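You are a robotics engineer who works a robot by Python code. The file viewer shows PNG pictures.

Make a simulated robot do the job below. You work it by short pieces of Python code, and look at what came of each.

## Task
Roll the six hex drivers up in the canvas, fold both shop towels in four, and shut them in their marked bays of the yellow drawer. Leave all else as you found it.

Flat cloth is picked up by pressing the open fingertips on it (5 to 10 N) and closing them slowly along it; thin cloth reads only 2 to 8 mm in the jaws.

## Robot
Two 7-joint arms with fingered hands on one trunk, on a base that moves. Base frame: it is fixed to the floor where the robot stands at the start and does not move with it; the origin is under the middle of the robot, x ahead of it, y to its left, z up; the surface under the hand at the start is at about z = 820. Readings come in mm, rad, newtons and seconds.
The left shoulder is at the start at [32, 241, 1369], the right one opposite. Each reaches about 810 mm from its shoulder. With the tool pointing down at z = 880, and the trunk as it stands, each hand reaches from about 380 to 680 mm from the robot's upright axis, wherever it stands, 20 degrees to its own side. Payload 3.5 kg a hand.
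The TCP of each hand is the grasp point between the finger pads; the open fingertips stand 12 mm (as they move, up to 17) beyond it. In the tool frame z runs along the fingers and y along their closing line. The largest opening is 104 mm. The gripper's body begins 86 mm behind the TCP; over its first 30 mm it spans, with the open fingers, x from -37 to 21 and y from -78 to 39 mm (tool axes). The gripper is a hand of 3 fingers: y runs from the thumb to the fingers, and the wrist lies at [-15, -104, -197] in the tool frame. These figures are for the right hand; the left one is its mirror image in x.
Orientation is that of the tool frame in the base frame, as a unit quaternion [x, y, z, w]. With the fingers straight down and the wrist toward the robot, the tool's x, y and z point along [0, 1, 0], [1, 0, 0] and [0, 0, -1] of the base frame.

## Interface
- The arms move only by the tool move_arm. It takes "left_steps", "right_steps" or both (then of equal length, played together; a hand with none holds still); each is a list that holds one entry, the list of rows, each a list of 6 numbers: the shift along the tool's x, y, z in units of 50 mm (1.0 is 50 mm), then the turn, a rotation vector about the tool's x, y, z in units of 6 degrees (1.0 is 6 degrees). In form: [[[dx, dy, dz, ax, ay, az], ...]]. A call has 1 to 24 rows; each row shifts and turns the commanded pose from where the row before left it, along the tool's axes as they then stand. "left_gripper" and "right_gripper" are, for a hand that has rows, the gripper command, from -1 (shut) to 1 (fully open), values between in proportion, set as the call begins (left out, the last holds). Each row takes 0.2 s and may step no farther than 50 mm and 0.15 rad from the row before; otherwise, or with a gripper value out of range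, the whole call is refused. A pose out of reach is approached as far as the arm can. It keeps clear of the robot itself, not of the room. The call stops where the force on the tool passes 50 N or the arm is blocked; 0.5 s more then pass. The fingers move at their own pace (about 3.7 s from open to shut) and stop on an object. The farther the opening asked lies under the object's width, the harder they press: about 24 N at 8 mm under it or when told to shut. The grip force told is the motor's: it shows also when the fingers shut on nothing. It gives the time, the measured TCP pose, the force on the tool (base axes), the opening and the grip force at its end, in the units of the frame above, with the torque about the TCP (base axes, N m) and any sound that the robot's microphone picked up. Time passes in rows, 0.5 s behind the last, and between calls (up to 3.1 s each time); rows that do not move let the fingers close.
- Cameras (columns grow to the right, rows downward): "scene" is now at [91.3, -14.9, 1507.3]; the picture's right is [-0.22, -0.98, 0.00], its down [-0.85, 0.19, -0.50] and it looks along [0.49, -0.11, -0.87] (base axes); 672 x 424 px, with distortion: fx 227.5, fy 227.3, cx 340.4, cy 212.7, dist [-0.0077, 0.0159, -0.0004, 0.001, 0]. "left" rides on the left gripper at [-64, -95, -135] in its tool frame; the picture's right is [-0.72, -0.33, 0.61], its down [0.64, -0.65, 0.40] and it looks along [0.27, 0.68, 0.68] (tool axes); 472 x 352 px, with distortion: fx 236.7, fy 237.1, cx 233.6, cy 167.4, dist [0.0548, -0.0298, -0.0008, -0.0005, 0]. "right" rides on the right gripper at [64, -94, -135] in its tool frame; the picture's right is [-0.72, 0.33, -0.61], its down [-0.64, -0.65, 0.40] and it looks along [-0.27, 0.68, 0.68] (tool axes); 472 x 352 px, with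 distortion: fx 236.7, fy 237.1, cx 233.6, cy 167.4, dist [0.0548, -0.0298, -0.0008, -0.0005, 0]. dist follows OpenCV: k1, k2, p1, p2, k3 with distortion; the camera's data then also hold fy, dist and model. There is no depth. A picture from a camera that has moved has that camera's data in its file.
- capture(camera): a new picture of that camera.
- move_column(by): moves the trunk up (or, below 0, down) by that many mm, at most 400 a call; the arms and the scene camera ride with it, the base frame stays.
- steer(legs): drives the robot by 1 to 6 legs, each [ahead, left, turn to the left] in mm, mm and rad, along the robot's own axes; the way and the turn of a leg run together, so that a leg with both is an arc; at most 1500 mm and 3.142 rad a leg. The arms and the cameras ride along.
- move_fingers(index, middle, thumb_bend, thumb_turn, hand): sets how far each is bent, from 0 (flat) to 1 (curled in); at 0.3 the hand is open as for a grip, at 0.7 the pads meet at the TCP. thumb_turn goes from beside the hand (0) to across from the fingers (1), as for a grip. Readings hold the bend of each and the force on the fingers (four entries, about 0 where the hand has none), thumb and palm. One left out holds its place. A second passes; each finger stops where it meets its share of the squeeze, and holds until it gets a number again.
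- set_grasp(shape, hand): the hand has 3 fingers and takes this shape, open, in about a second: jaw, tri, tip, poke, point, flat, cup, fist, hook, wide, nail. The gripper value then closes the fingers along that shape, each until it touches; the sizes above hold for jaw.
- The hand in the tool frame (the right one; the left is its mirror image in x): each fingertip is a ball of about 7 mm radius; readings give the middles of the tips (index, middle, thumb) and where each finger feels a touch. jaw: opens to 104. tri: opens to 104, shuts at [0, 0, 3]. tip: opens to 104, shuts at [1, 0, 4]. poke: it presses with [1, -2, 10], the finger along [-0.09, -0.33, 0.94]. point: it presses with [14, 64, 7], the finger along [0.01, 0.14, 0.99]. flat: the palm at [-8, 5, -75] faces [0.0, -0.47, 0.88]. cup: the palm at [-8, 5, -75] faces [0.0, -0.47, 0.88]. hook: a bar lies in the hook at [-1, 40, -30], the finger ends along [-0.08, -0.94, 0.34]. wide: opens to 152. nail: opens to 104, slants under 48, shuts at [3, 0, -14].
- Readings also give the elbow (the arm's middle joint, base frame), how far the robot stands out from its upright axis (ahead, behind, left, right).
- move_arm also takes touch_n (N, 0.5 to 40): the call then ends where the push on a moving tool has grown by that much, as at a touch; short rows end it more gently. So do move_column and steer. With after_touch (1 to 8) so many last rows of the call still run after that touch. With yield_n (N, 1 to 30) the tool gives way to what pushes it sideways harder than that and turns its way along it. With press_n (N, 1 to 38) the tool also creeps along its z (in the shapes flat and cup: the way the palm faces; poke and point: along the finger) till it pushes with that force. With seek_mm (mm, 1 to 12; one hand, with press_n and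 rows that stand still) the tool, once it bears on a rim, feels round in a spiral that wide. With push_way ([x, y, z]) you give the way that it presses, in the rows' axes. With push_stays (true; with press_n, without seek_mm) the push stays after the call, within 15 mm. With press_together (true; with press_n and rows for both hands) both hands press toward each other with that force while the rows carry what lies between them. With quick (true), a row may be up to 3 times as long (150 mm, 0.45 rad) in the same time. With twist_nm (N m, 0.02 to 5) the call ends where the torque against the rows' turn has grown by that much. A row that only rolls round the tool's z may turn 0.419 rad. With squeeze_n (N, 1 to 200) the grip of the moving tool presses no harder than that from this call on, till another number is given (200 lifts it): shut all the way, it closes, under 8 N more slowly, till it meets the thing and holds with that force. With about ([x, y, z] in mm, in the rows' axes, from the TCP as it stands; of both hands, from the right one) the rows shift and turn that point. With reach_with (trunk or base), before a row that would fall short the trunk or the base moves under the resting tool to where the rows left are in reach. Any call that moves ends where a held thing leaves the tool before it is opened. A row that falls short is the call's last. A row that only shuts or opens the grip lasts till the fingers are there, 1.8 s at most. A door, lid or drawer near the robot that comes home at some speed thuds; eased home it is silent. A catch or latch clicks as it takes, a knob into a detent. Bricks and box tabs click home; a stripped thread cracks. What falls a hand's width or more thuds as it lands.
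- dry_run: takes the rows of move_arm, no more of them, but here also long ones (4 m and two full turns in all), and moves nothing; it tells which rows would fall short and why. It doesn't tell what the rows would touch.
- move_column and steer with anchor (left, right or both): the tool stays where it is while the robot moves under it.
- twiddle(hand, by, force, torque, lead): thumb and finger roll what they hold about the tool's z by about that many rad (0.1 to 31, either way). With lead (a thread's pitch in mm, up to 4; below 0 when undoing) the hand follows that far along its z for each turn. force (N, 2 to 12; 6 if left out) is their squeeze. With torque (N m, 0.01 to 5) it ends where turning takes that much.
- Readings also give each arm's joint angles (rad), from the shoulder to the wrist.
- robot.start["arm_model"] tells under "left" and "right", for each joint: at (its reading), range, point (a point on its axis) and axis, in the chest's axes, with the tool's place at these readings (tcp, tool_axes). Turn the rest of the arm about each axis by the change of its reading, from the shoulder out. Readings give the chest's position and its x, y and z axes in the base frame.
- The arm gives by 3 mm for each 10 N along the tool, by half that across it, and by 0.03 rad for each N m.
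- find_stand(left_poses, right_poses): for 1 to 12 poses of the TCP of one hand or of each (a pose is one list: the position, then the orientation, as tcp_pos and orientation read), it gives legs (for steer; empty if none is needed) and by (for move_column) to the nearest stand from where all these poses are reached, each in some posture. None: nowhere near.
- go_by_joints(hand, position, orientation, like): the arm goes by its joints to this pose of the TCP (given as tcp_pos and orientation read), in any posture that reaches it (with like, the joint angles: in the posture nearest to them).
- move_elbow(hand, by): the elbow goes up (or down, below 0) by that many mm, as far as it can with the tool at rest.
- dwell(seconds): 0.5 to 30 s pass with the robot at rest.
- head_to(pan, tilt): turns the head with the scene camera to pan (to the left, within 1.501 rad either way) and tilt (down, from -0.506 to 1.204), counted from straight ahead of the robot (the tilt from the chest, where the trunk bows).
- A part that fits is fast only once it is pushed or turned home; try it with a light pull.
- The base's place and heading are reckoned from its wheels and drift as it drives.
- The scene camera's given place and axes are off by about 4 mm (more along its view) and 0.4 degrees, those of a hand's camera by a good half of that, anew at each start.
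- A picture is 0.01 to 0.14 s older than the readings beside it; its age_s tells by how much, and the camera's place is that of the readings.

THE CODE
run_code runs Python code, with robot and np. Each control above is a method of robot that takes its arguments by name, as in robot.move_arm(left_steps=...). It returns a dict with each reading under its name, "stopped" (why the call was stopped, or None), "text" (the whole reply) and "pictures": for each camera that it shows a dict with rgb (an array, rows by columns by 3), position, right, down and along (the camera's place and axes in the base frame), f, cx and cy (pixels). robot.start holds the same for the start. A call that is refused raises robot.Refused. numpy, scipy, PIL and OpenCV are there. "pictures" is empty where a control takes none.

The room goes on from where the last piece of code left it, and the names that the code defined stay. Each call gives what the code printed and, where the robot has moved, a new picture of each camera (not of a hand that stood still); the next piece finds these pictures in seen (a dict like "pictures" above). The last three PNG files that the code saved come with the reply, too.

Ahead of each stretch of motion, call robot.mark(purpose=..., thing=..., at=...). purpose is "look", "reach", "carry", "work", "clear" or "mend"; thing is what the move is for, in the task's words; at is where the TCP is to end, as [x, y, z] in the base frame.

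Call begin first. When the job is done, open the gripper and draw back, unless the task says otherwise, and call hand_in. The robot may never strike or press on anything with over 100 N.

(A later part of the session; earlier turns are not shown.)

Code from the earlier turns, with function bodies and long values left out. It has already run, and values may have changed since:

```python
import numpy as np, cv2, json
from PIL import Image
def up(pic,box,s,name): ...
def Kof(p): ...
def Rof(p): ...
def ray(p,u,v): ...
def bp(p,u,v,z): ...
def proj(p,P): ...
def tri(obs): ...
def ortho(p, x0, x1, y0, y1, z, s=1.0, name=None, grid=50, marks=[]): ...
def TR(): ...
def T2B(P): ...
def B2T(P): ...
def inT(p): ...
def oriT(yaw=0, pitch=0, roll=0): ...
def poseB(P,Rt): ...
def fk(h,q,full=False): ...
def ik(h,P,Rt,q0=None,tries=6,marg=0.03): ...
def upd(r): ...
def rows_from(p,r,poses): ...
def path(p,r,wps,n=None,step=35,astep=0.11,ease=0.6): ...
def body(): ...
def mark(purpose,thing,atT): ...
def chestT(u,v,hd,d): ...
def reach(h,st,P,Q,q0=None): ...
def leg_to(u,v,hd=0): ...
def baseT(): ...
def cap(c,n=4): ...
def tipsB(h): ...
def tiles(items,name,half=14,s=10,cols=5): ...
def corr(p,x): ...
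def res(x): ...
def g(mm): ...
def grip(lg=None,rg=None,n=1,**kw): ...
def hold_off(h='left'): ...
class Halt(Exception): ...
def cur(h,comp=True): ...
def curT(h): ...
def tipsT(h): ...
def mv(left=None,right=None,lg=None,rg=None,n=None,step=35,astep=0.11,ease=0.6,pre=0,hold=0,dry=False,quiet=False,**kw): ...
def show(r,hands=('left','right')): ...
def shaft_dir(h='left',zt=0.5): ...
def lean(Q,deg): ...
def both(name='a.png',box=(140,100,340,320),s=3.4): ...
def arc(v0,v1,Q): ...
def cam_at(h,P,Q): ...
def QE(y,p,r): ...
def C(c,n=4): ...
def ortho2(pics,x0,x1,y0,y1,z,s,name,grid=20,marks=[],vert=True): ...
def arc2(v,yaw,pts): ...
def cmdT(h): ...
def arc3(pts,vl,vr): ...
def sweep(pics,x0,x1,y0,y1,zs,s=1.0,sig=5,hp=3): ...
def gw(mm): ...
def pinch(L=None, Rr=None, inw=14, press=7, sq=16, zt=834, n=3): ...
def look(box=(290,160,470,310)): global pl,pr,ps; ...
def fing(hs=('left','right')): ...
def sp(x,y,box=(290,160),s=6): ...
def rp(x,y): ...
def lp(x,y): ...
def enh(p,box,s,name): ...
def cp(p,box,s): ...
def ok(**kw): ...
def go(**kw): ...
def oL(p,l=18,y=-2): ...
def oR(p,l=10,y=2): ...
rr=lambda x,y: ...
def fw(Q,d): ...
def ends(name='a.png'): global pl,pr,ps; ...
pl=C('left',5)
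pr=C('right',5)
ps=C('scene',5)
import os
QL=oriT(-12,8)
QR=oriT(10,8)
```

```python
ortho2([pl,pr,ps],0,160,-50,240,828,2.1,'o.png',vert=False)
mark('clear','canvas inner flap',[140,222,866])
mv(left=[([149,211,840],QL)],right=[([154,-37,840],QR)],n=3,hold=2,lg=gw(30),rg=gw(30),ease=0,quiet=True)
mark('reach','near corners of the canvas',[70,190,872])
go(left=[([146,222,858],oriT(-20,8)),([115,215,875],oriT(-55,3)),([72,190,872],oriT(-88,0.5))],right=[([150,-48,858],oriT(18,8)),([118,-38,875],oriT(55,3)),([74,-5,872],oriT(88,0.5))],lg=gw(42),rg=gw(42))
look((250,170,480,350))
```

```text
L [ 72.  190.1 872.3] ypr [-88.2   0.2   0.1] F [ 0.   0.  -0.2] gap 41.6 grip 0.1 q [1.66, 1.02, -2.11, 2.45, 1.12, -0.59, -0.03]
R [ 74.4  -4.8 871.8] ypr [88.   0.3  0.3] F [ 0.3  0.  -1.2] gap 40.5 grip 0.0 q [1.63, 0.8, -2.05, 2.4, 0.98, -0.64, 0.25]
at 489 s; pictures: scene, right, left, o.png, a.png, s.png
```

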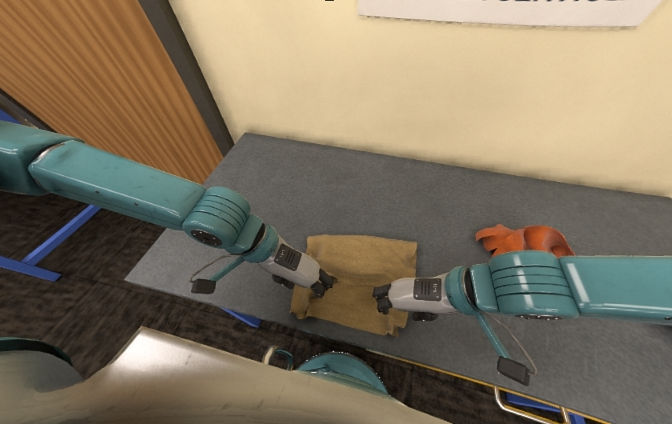

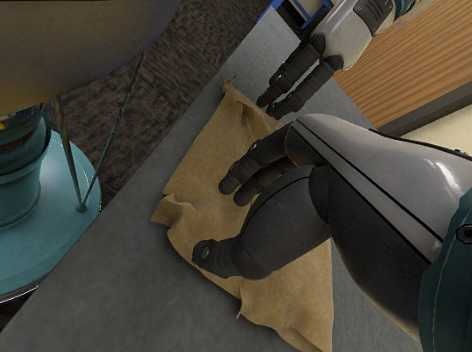

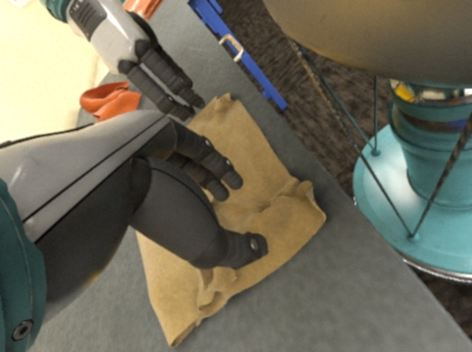

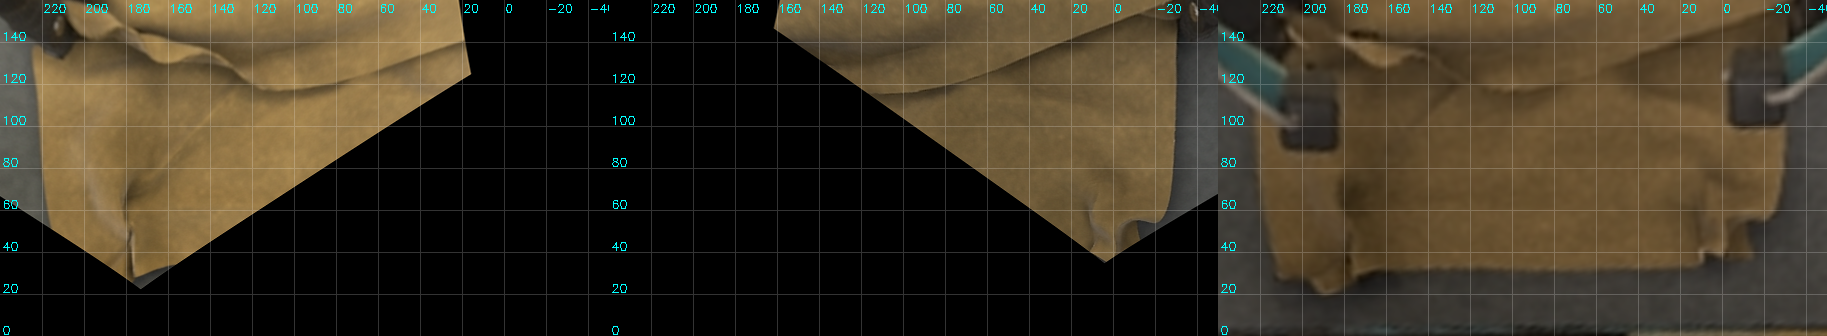

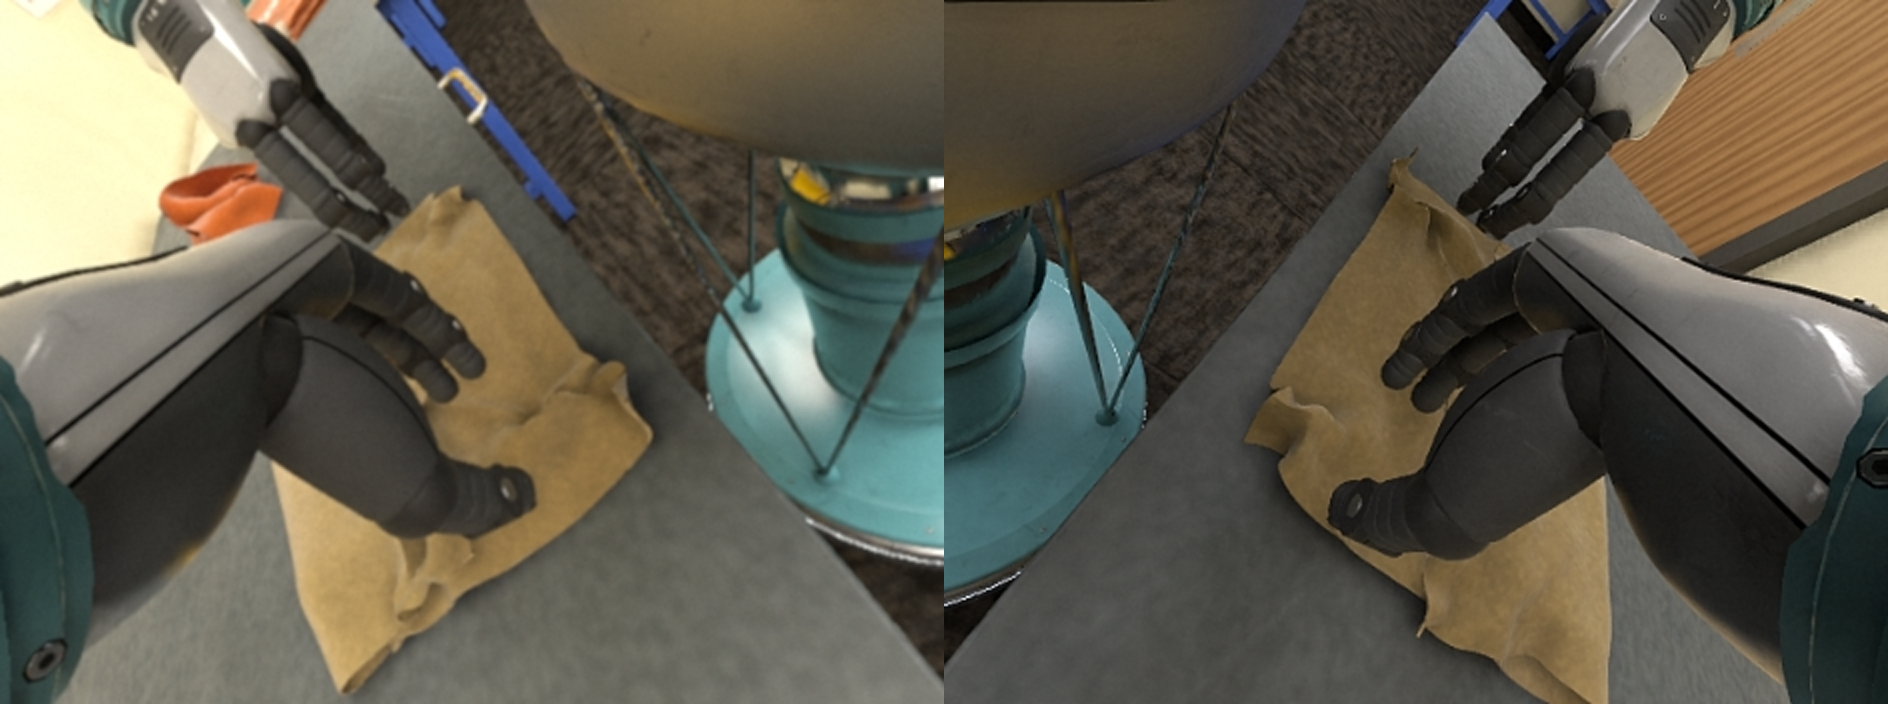

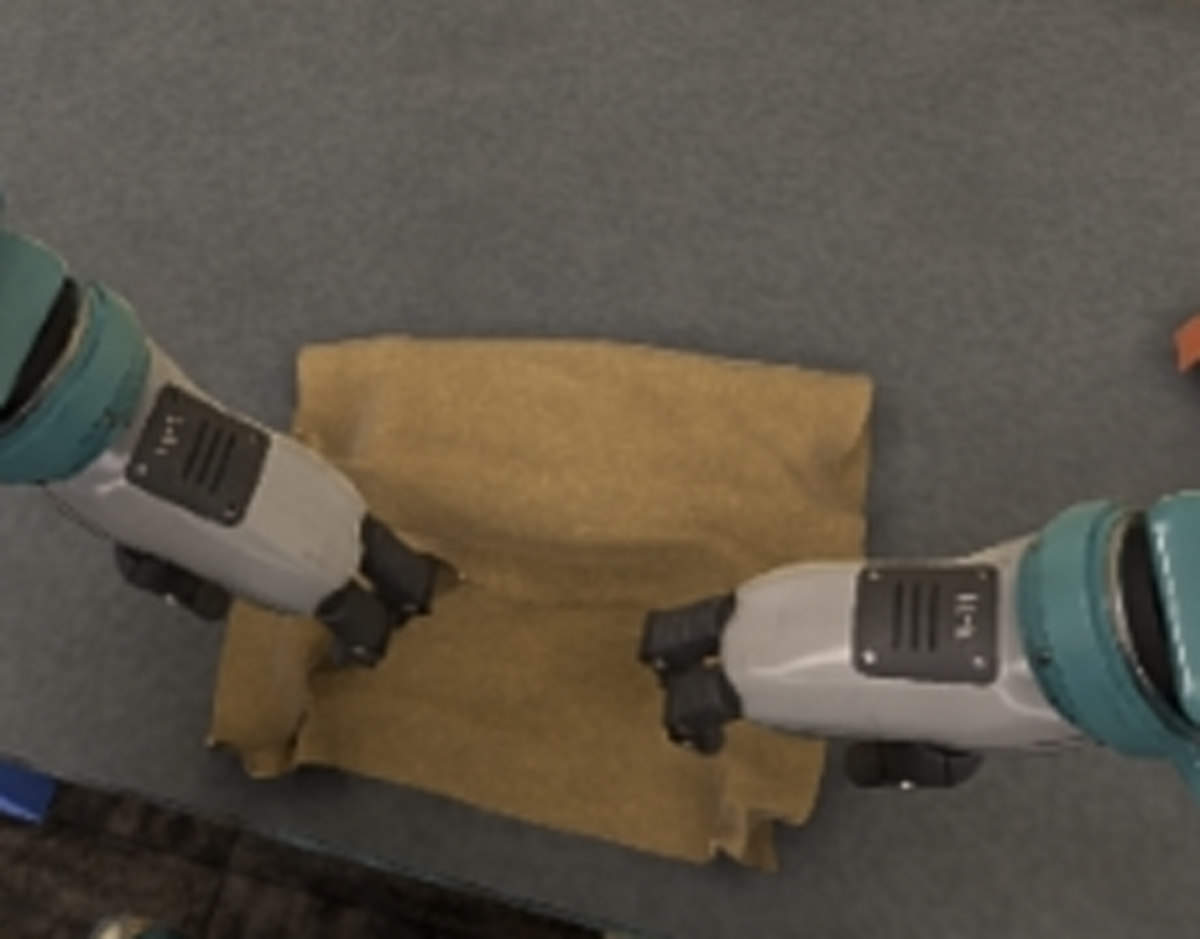

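```python
bl=(230,140,350,260); br=(125,160,245,280)
enh(pl,bl,7,'l.png'); enh(pr,br,7,'r.png')
Image.fromarray(np.hstack([np.array(Image.open('l.png')),np.array(Image.open('r.png'))])).save('b.png')
ortho2([pl,pr,ps],0,270,-50,240,828,2.1,'o.png',vert=False)
for uu in (52,46,40,34):
  for ln in (0,8):
    print(uu,ln,end=' ')
    try: ok(left=[([uu,190,834],fw(oriT(-88,0.5),ln))],right=[([uu+6,0,834],fw(oriT(88,0.5),ln))]); print('ok')
    except Halt: pass
```

```text
52 0 ok
52 8 ok
46 0 ok
46 8 ok
40 0 ok
40 8 ok
34 0 ok
34 8 ok
at 489 s; pictures: scene, r.png, b.png, o.png
```

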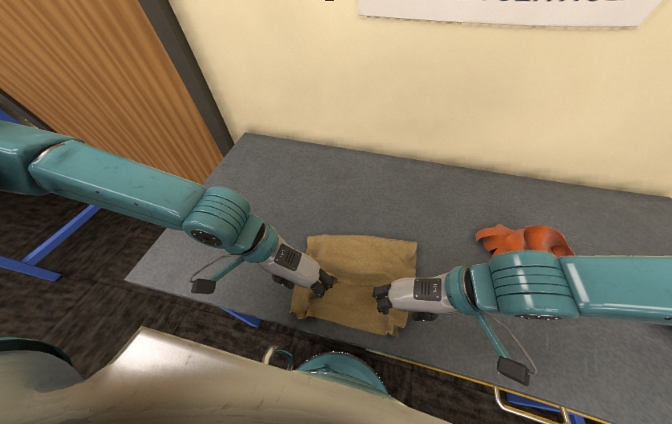

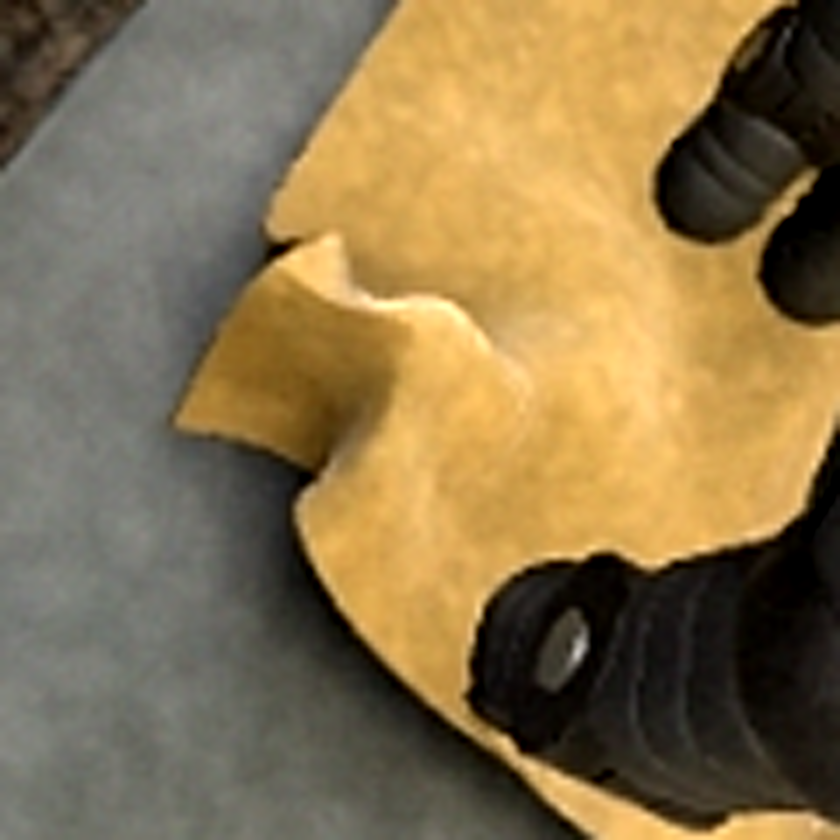

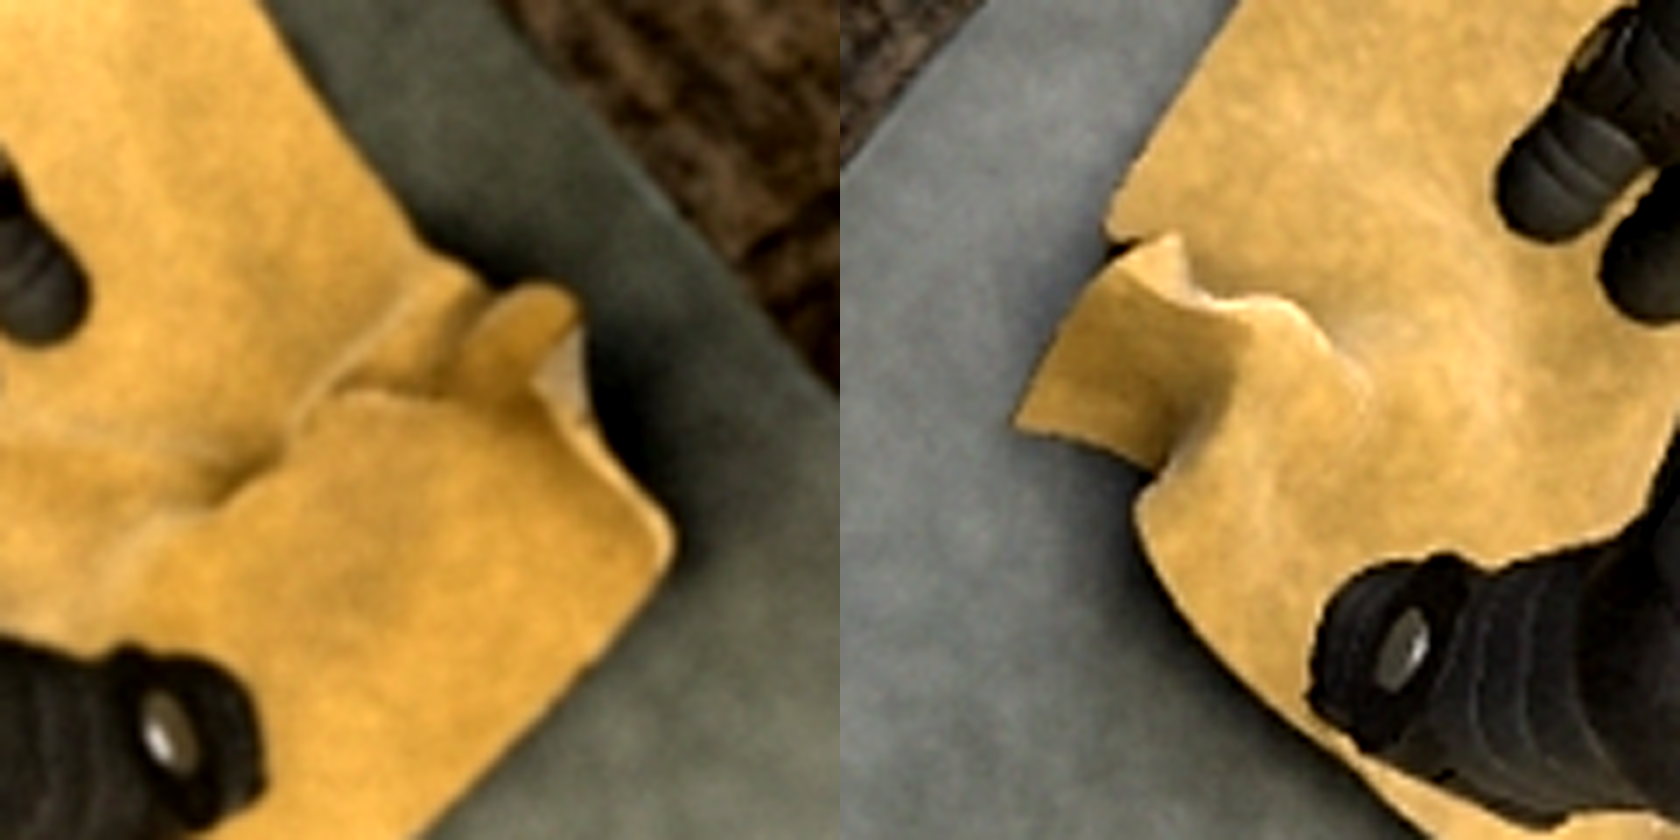

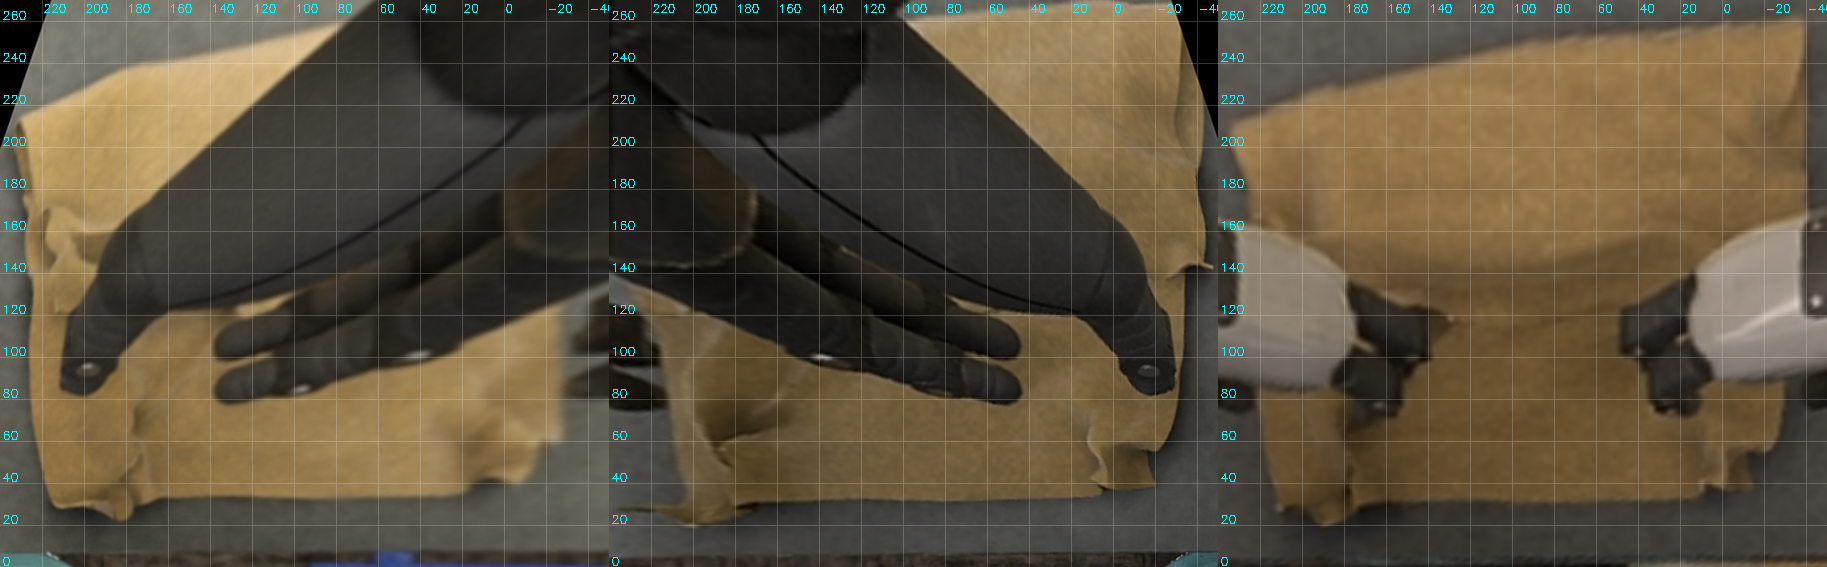

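```python
cl=cp(pl,bl,7); cr=cp(pr,br,7); cs=cp(ps,(250,170,480,350),1200/230)
print('L corner',tri([cl(672,545),cs(208,742),rp(1417-944,147) if False else (pr,(1417-944)/2,147/2)]))
print('L corner2',tri([cl(672,545),cs(208,742)]))
print('L ridge tip',tri([cl(560,288),cs(258,778)]))
print('R corner',tri([cr(175,425),cs(775,868)]))
print('R ridge tip',tri([cr(335,235),cs(715,845)]))
print('R side bulge',tri([cr(297,510),cs(803,822)]))
print('R ridge base',tri([cr(265,235),cs(705,860)]))
enh(pr,(205,60,275,140),10,'r.png'); enh(pl,(185,80,255,150),10,'l.png')
```

```text
L corner (array([ 26.8, 213.7, 836.9]), [[-1.8, -4.8], [-2.0, -1.0], [-1.1, 1.8]])
L corner2 (array([ 28.7, 212.1, 824.3]), [[0.9, -0.5], [0.1, -0.4]])
L ridge tip (array([ 20. , 185.4, 836.1]), [[1.7, -1.0], [0.3, -0.8]])
R corner (array([ 40. , -16.3, 818.2]), [[-0.4, -0.2], [0.0, -0.2]])
R ridge tip (array([ 40.7,   8.9, 830.4]), [[-1.1, -0.6], [0.1, -0.6]])
R side bulge (array([ 55. , -22.6, 832.1]), [[0.6, 0.4], [-0.1, 0.3]])
R ridge base (array([ 36.2,  10.3, 818.2]), [[-0.4, -0.2], [0.0, -0.2]])
at 489 s; pictures: r.png, l.png
```

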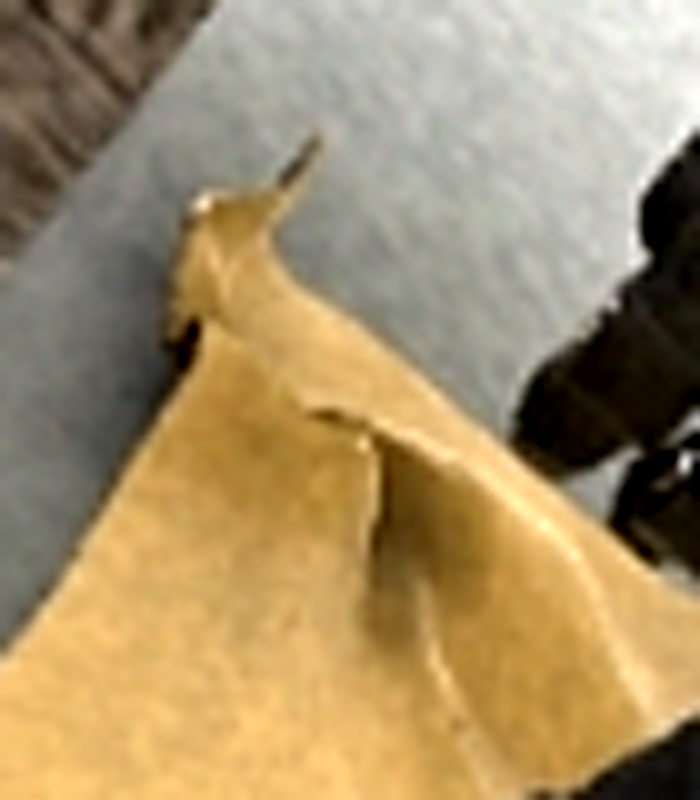

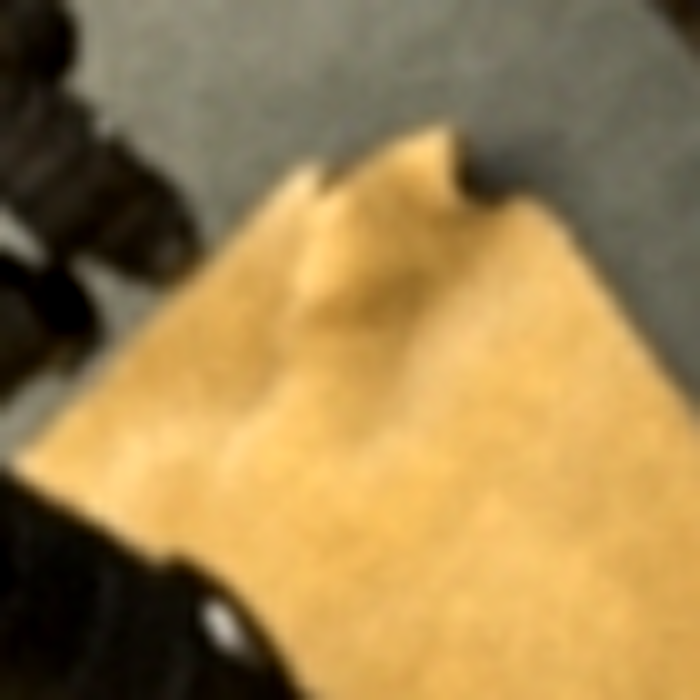

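```python
QL=oriT(-88,0.5); QR=oriT(88,0.5)
mark('reach','near corners of the canvas',[34,197,833])
go(left=[([40,197,862],QL),([34,197,850],QL)],right=[([50,0,860],QR),([46,1,848],QR)],lg=gw(36),rg=gw(26),n=4,quiet=True)
pinch(L=(34,197,QL),Rr=(46,1,QR),inw=(6,4),press=4)
look((250,170,480,350))
```

```text
left hand would fall short: row 3 (row 3: joint 4 at its end (1 is at the shoulder); short by 9.0 mm and 0.0 rad; the last pose is in reach with the trunk moved by 50.0 mm; with reach_with the robot looks for a place from which the rows are in reach)
Traceback (most recent call last):
  File "code158", line 3, in <module>
    go(left=[([40,197,862],QL),([34,197,850],QL)],right=[([50,0,860],QR),([46,1,848],QR)],lg=gw(36),rg=gw(26),n=4,quiet=True)
    ~~^^^^^^^^^^^^^^^^^^^^^^^^^^^^^^^^^^^^^^^^^^^^^^^^^^^^^^^^^^^^^^^^^^^^^^^^^^^^^^^^^^^^^^^^^^^^^^^^^^^^^^^^^^^^^^^^^^^^^^^
  File "code121", line 10, in go
    ok(**kw); return mv(**kw)
    ~~^^^^^^
  File "code121", line 8, in ok
    print(r['text'].split('\n')[0]); raise Halt('dry')
                                     ^^^^^^^^^^^^^^^^^
Halt: dry
at 489 s; pictures: scene
```

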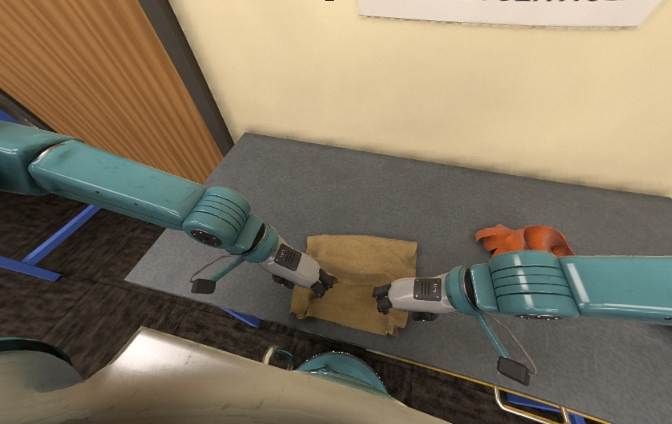

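```python
QL=fw(oriT(-88,0.5),2); QR=oriT(88,0.5)
go(left=[([46,197,860],fw(QL,5)),([35,197,848],fw(QL,3))],right=[([54,0,860],QR),([46,1,848],QR)],lg=gw(36),rg=gw(26),n=4,quiet=True)
pinch(L=(34,197,QL),Rr=(46,1,QR),inw=(6,4),press=4)
look((250,170,480,350))
```

```text
L [ 34.2 189.8 833.2] ypr [-88.    0.6  -1.9] F [ 0.  -4.6  1.6] gap 0.0 grip 16.1 q [1.46, 1.02, -2.1, 2.46, 0.87, -0.6, 0.08]
R [ 46.5   5.9 833.2] ypr [87.9  0.7 -0. ] F [-0.8  2.2  3.8] gap 0.0 grip 16.3 q [1.43, 0.75, -2.03, 2.4, 0.71, -0.71, 0.37]
left [[-6.3, 2.1, 4.4], [10.5, 7.1, 4.6], [1.0, -10.1, 3.9]]
right [[7.4, 5.7, 5.2], [-11.3, 3.1, 4.6], [0.7, -5.9, 3.8]]
at 495 s; pictures: scene, right, left, a.png, s.png
```

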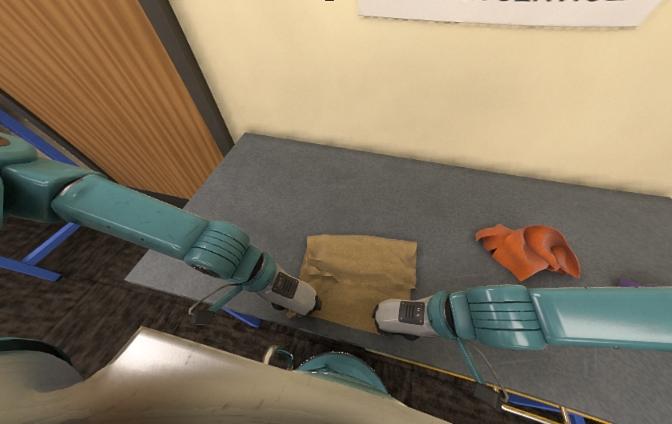

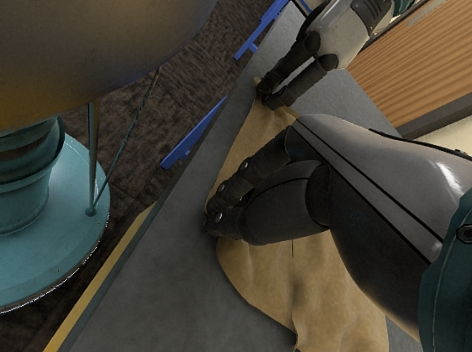

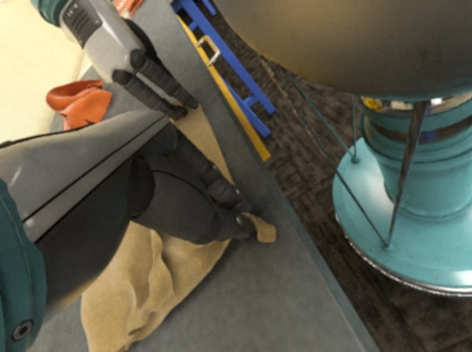

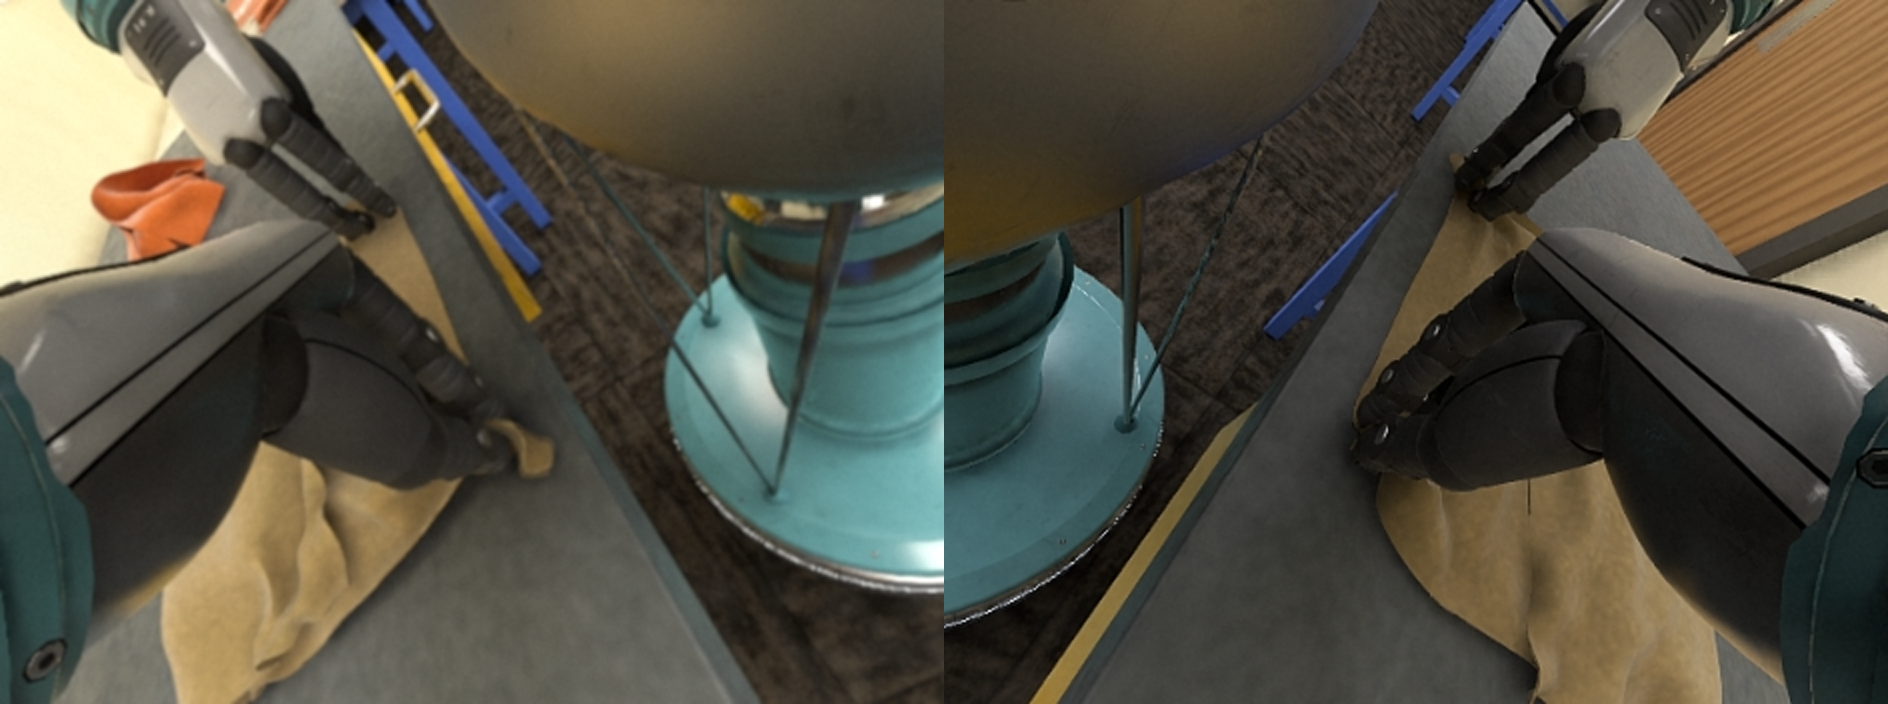

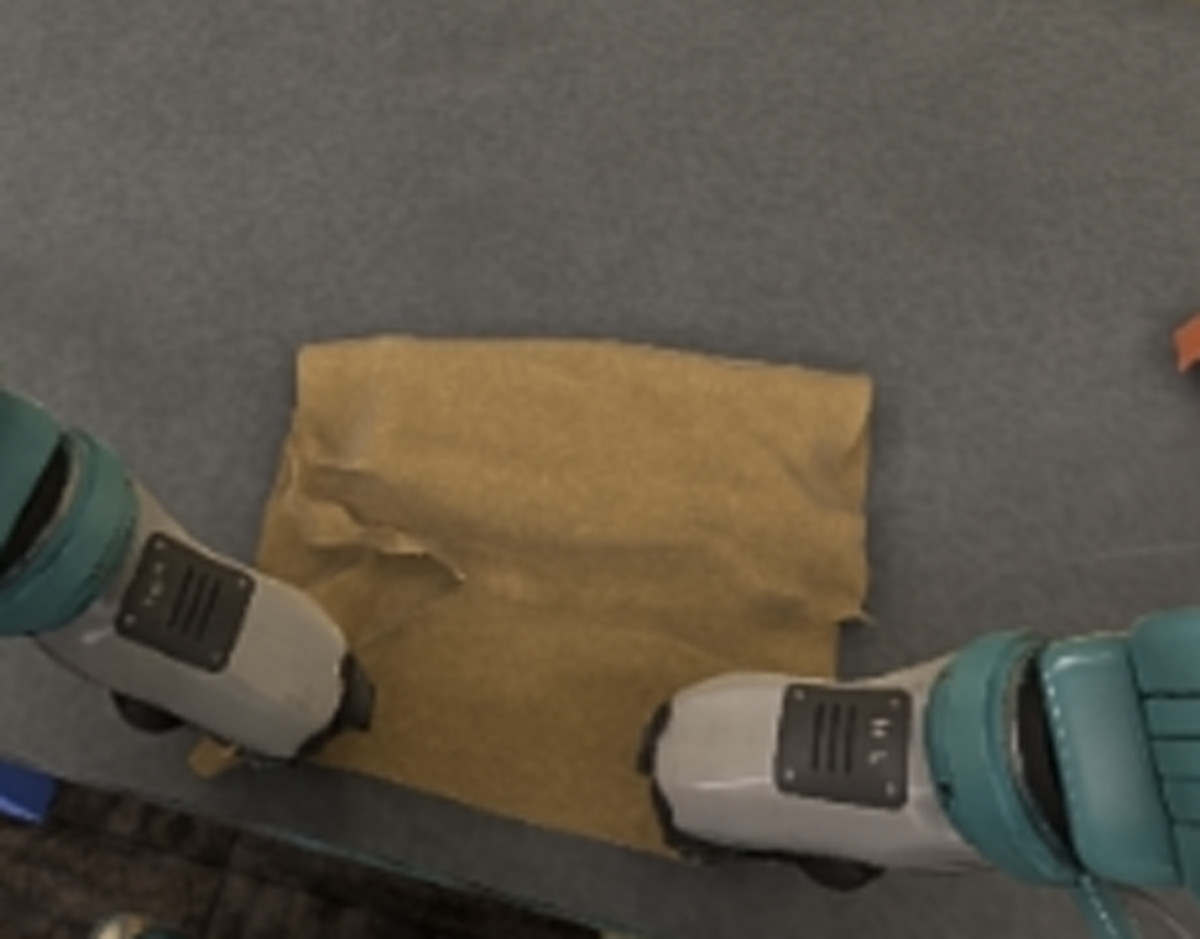

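```python
QL0=oriT(-88,0.5); QR0=oriT(88,0.5)
mark('work','canvas outer flap over the hex drivers',[160,188,936])
go(left=[([42,189,852],fw(QL0,7)),([62,188,886],fw(QL0,14)),([102,188,920],fw(QL0,22)),([158,188,936],fw(QL0,30))],
   right=[([53,7,852],fw(QR0,6)),([73,8,886],fw(QR0,14)),([113,8,920],fw(QR0,22)),([170,8,936],fw(QR0,30))],n=12)
look((250,150,480,330))
```

```text
L [158.4 188.1 934.4] ypr [-88.4   1.6 -30.4] F [-2.9 -1.8  0.4] gap 0.0 grip 16.2 q [1.7, 0.77, -1.88, 1.76, 2.34, -1.06, -0.71]
R [169.6   8.1 935.9] ypr [88.6  1.3 29.8] F [-1.1 -1.3 -0.2] gap 0.0 grip 15.9 q [1.65, 0.6, -1.81, 1.68, 2.3, -1.02, -0.61]
at 499 s; pictures: scene, right, left, a.png, s.png
```

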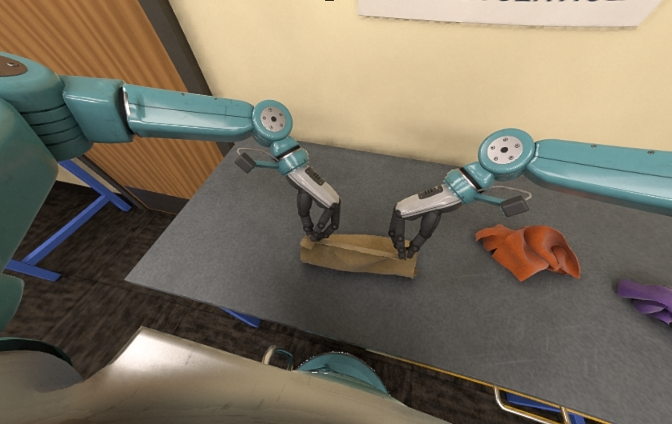

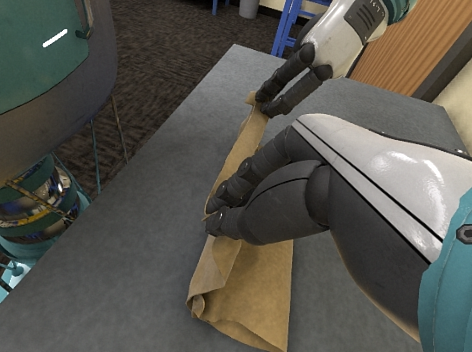

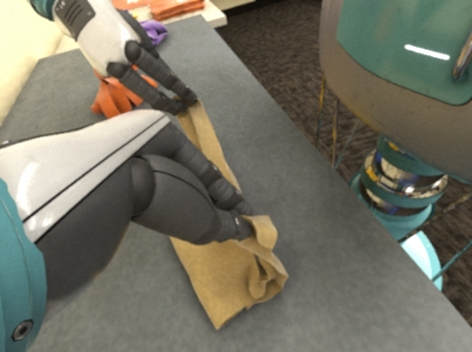

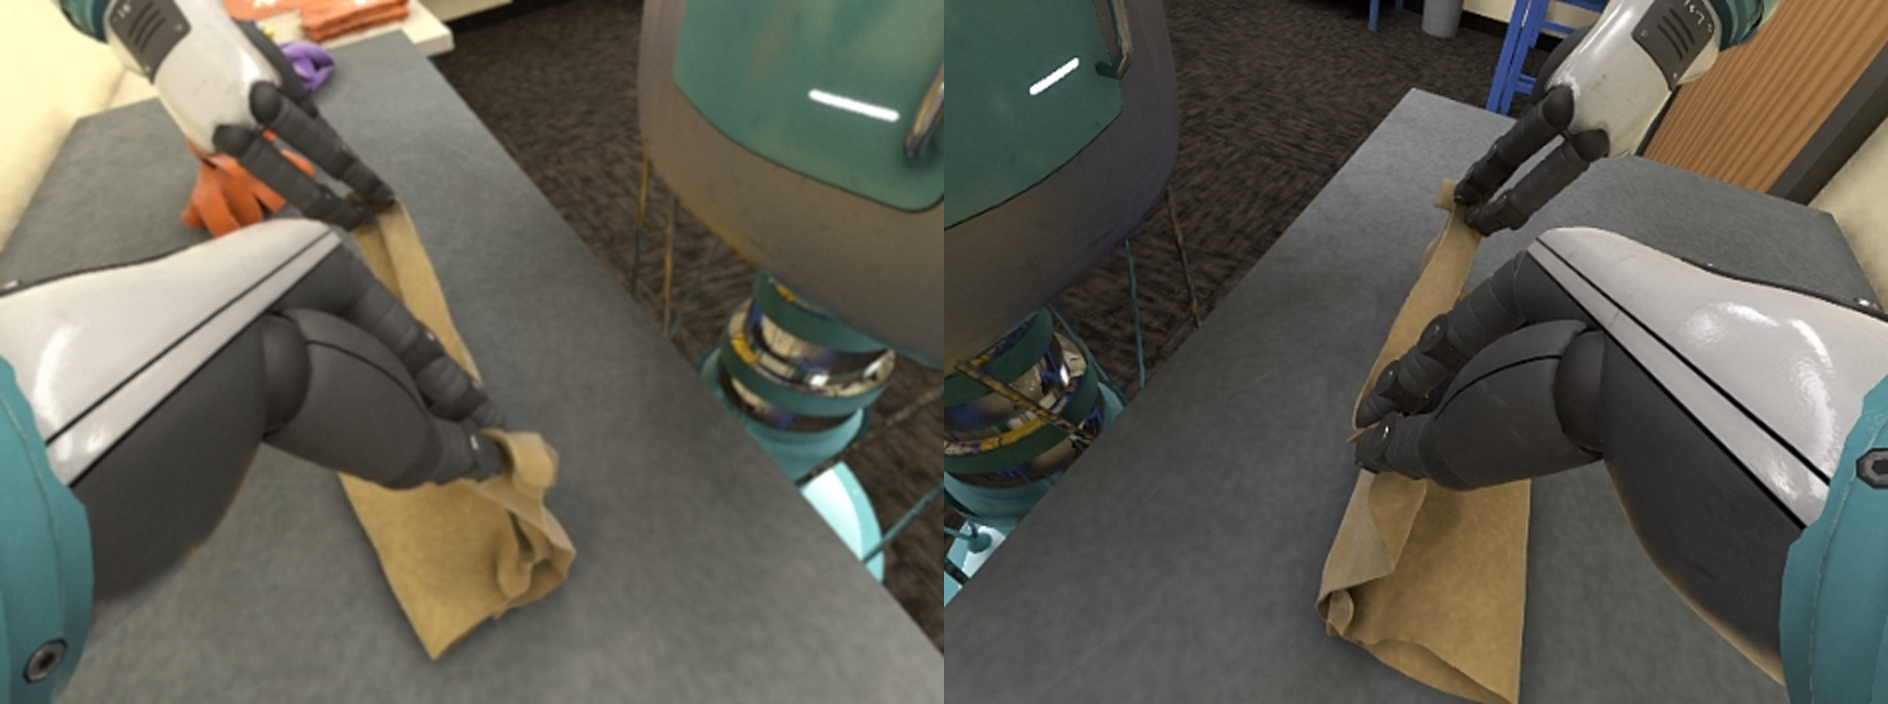

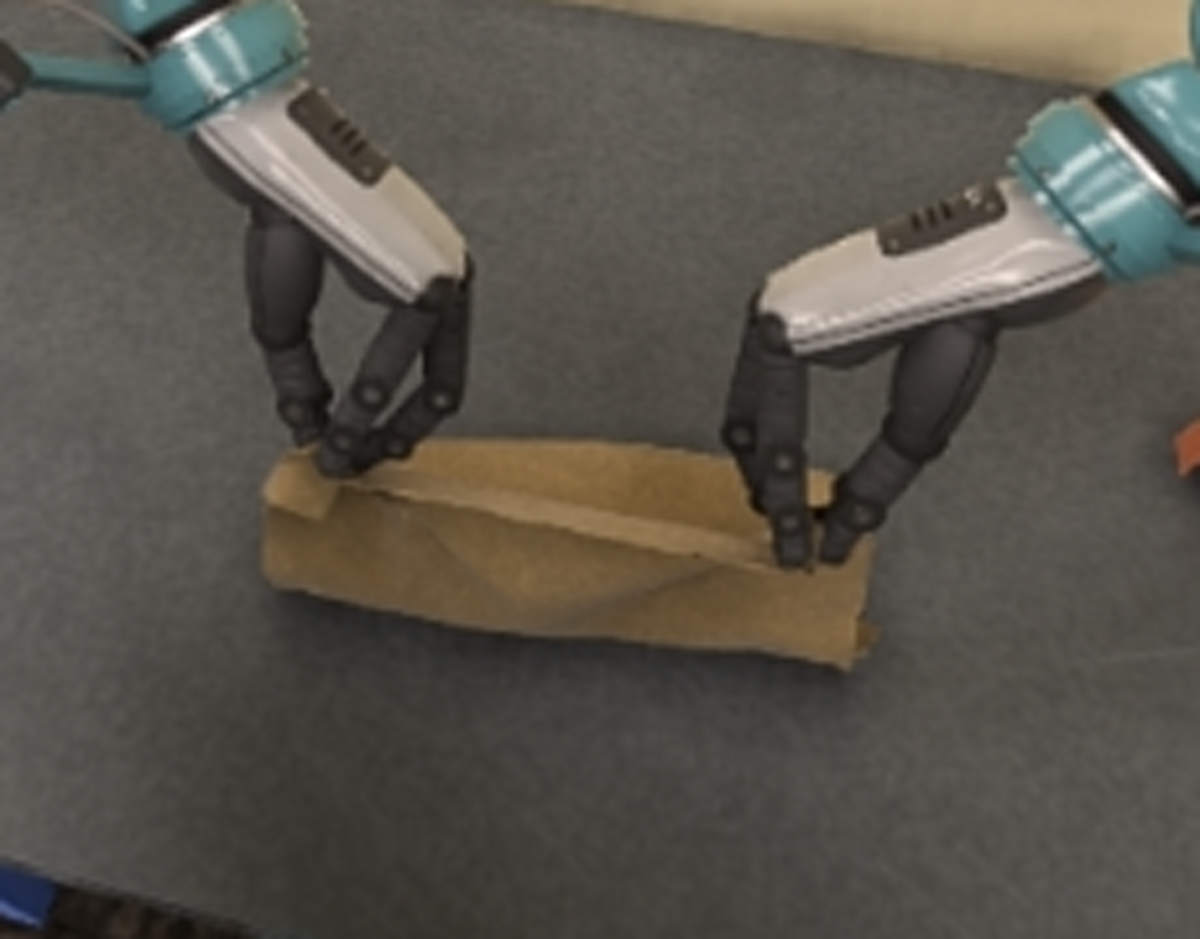

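```python
cs=cp(ps,(250,150,480,330),1200/230)
print('L foot',tri([lp(575,555),cs(263,575)]))
print('R foot',tri([rp(1318,605),cs(852,668)]))
print('L far',bp(*lp(435,657),824),'R far',bp(*rp(1517,700),835))
for x,y in((400,608),(550,635),(700,645)): print('foot',bp(*cs(x,y),830),bp(*cs(x,y),840))
for x,y in((450,437),(550,437),(700,452)): print('far',bp(*cs(x,y),838),bp(*cs(x,y),845))
enh(pl,(190,200,310,340),6,'l.png'); enh(pr,(170,212,300,352),6,'r.png')
Image.fromarray(np.hstack([np.array(Image.open('l.png')),np.array(Image.open('r.png'))])).save('b.png')
```

```text
L foot (array([134.7, 222.8, 851.7]), [[0.5, 0.2], [0.2, -0.1]])
R foot (array([161.9, -33. , 837.1]), [[-0.7, 0.4], [-0.2, -0.3]])
L far [211.8 232.2 824. ] R far [260.  -35.3 835. ]
foot [142.8 164.1 830. ] [138.9 162.5 840. ]
foot [146.9  96.  830. ] [142.9  95.7 840. ]
foot [158.6  30.7 830. ] [154.4  31.7 840. ]
far [230.  163.6 838. ] [226.1 162.5 845. ]
far [242.  116.5 838. ] [237.8 116.  845. ]
far [251.5  44.5 838. ] [247.2  45.1 845. ]
at 499 s; pictures: l.png, r.png, b.png
```

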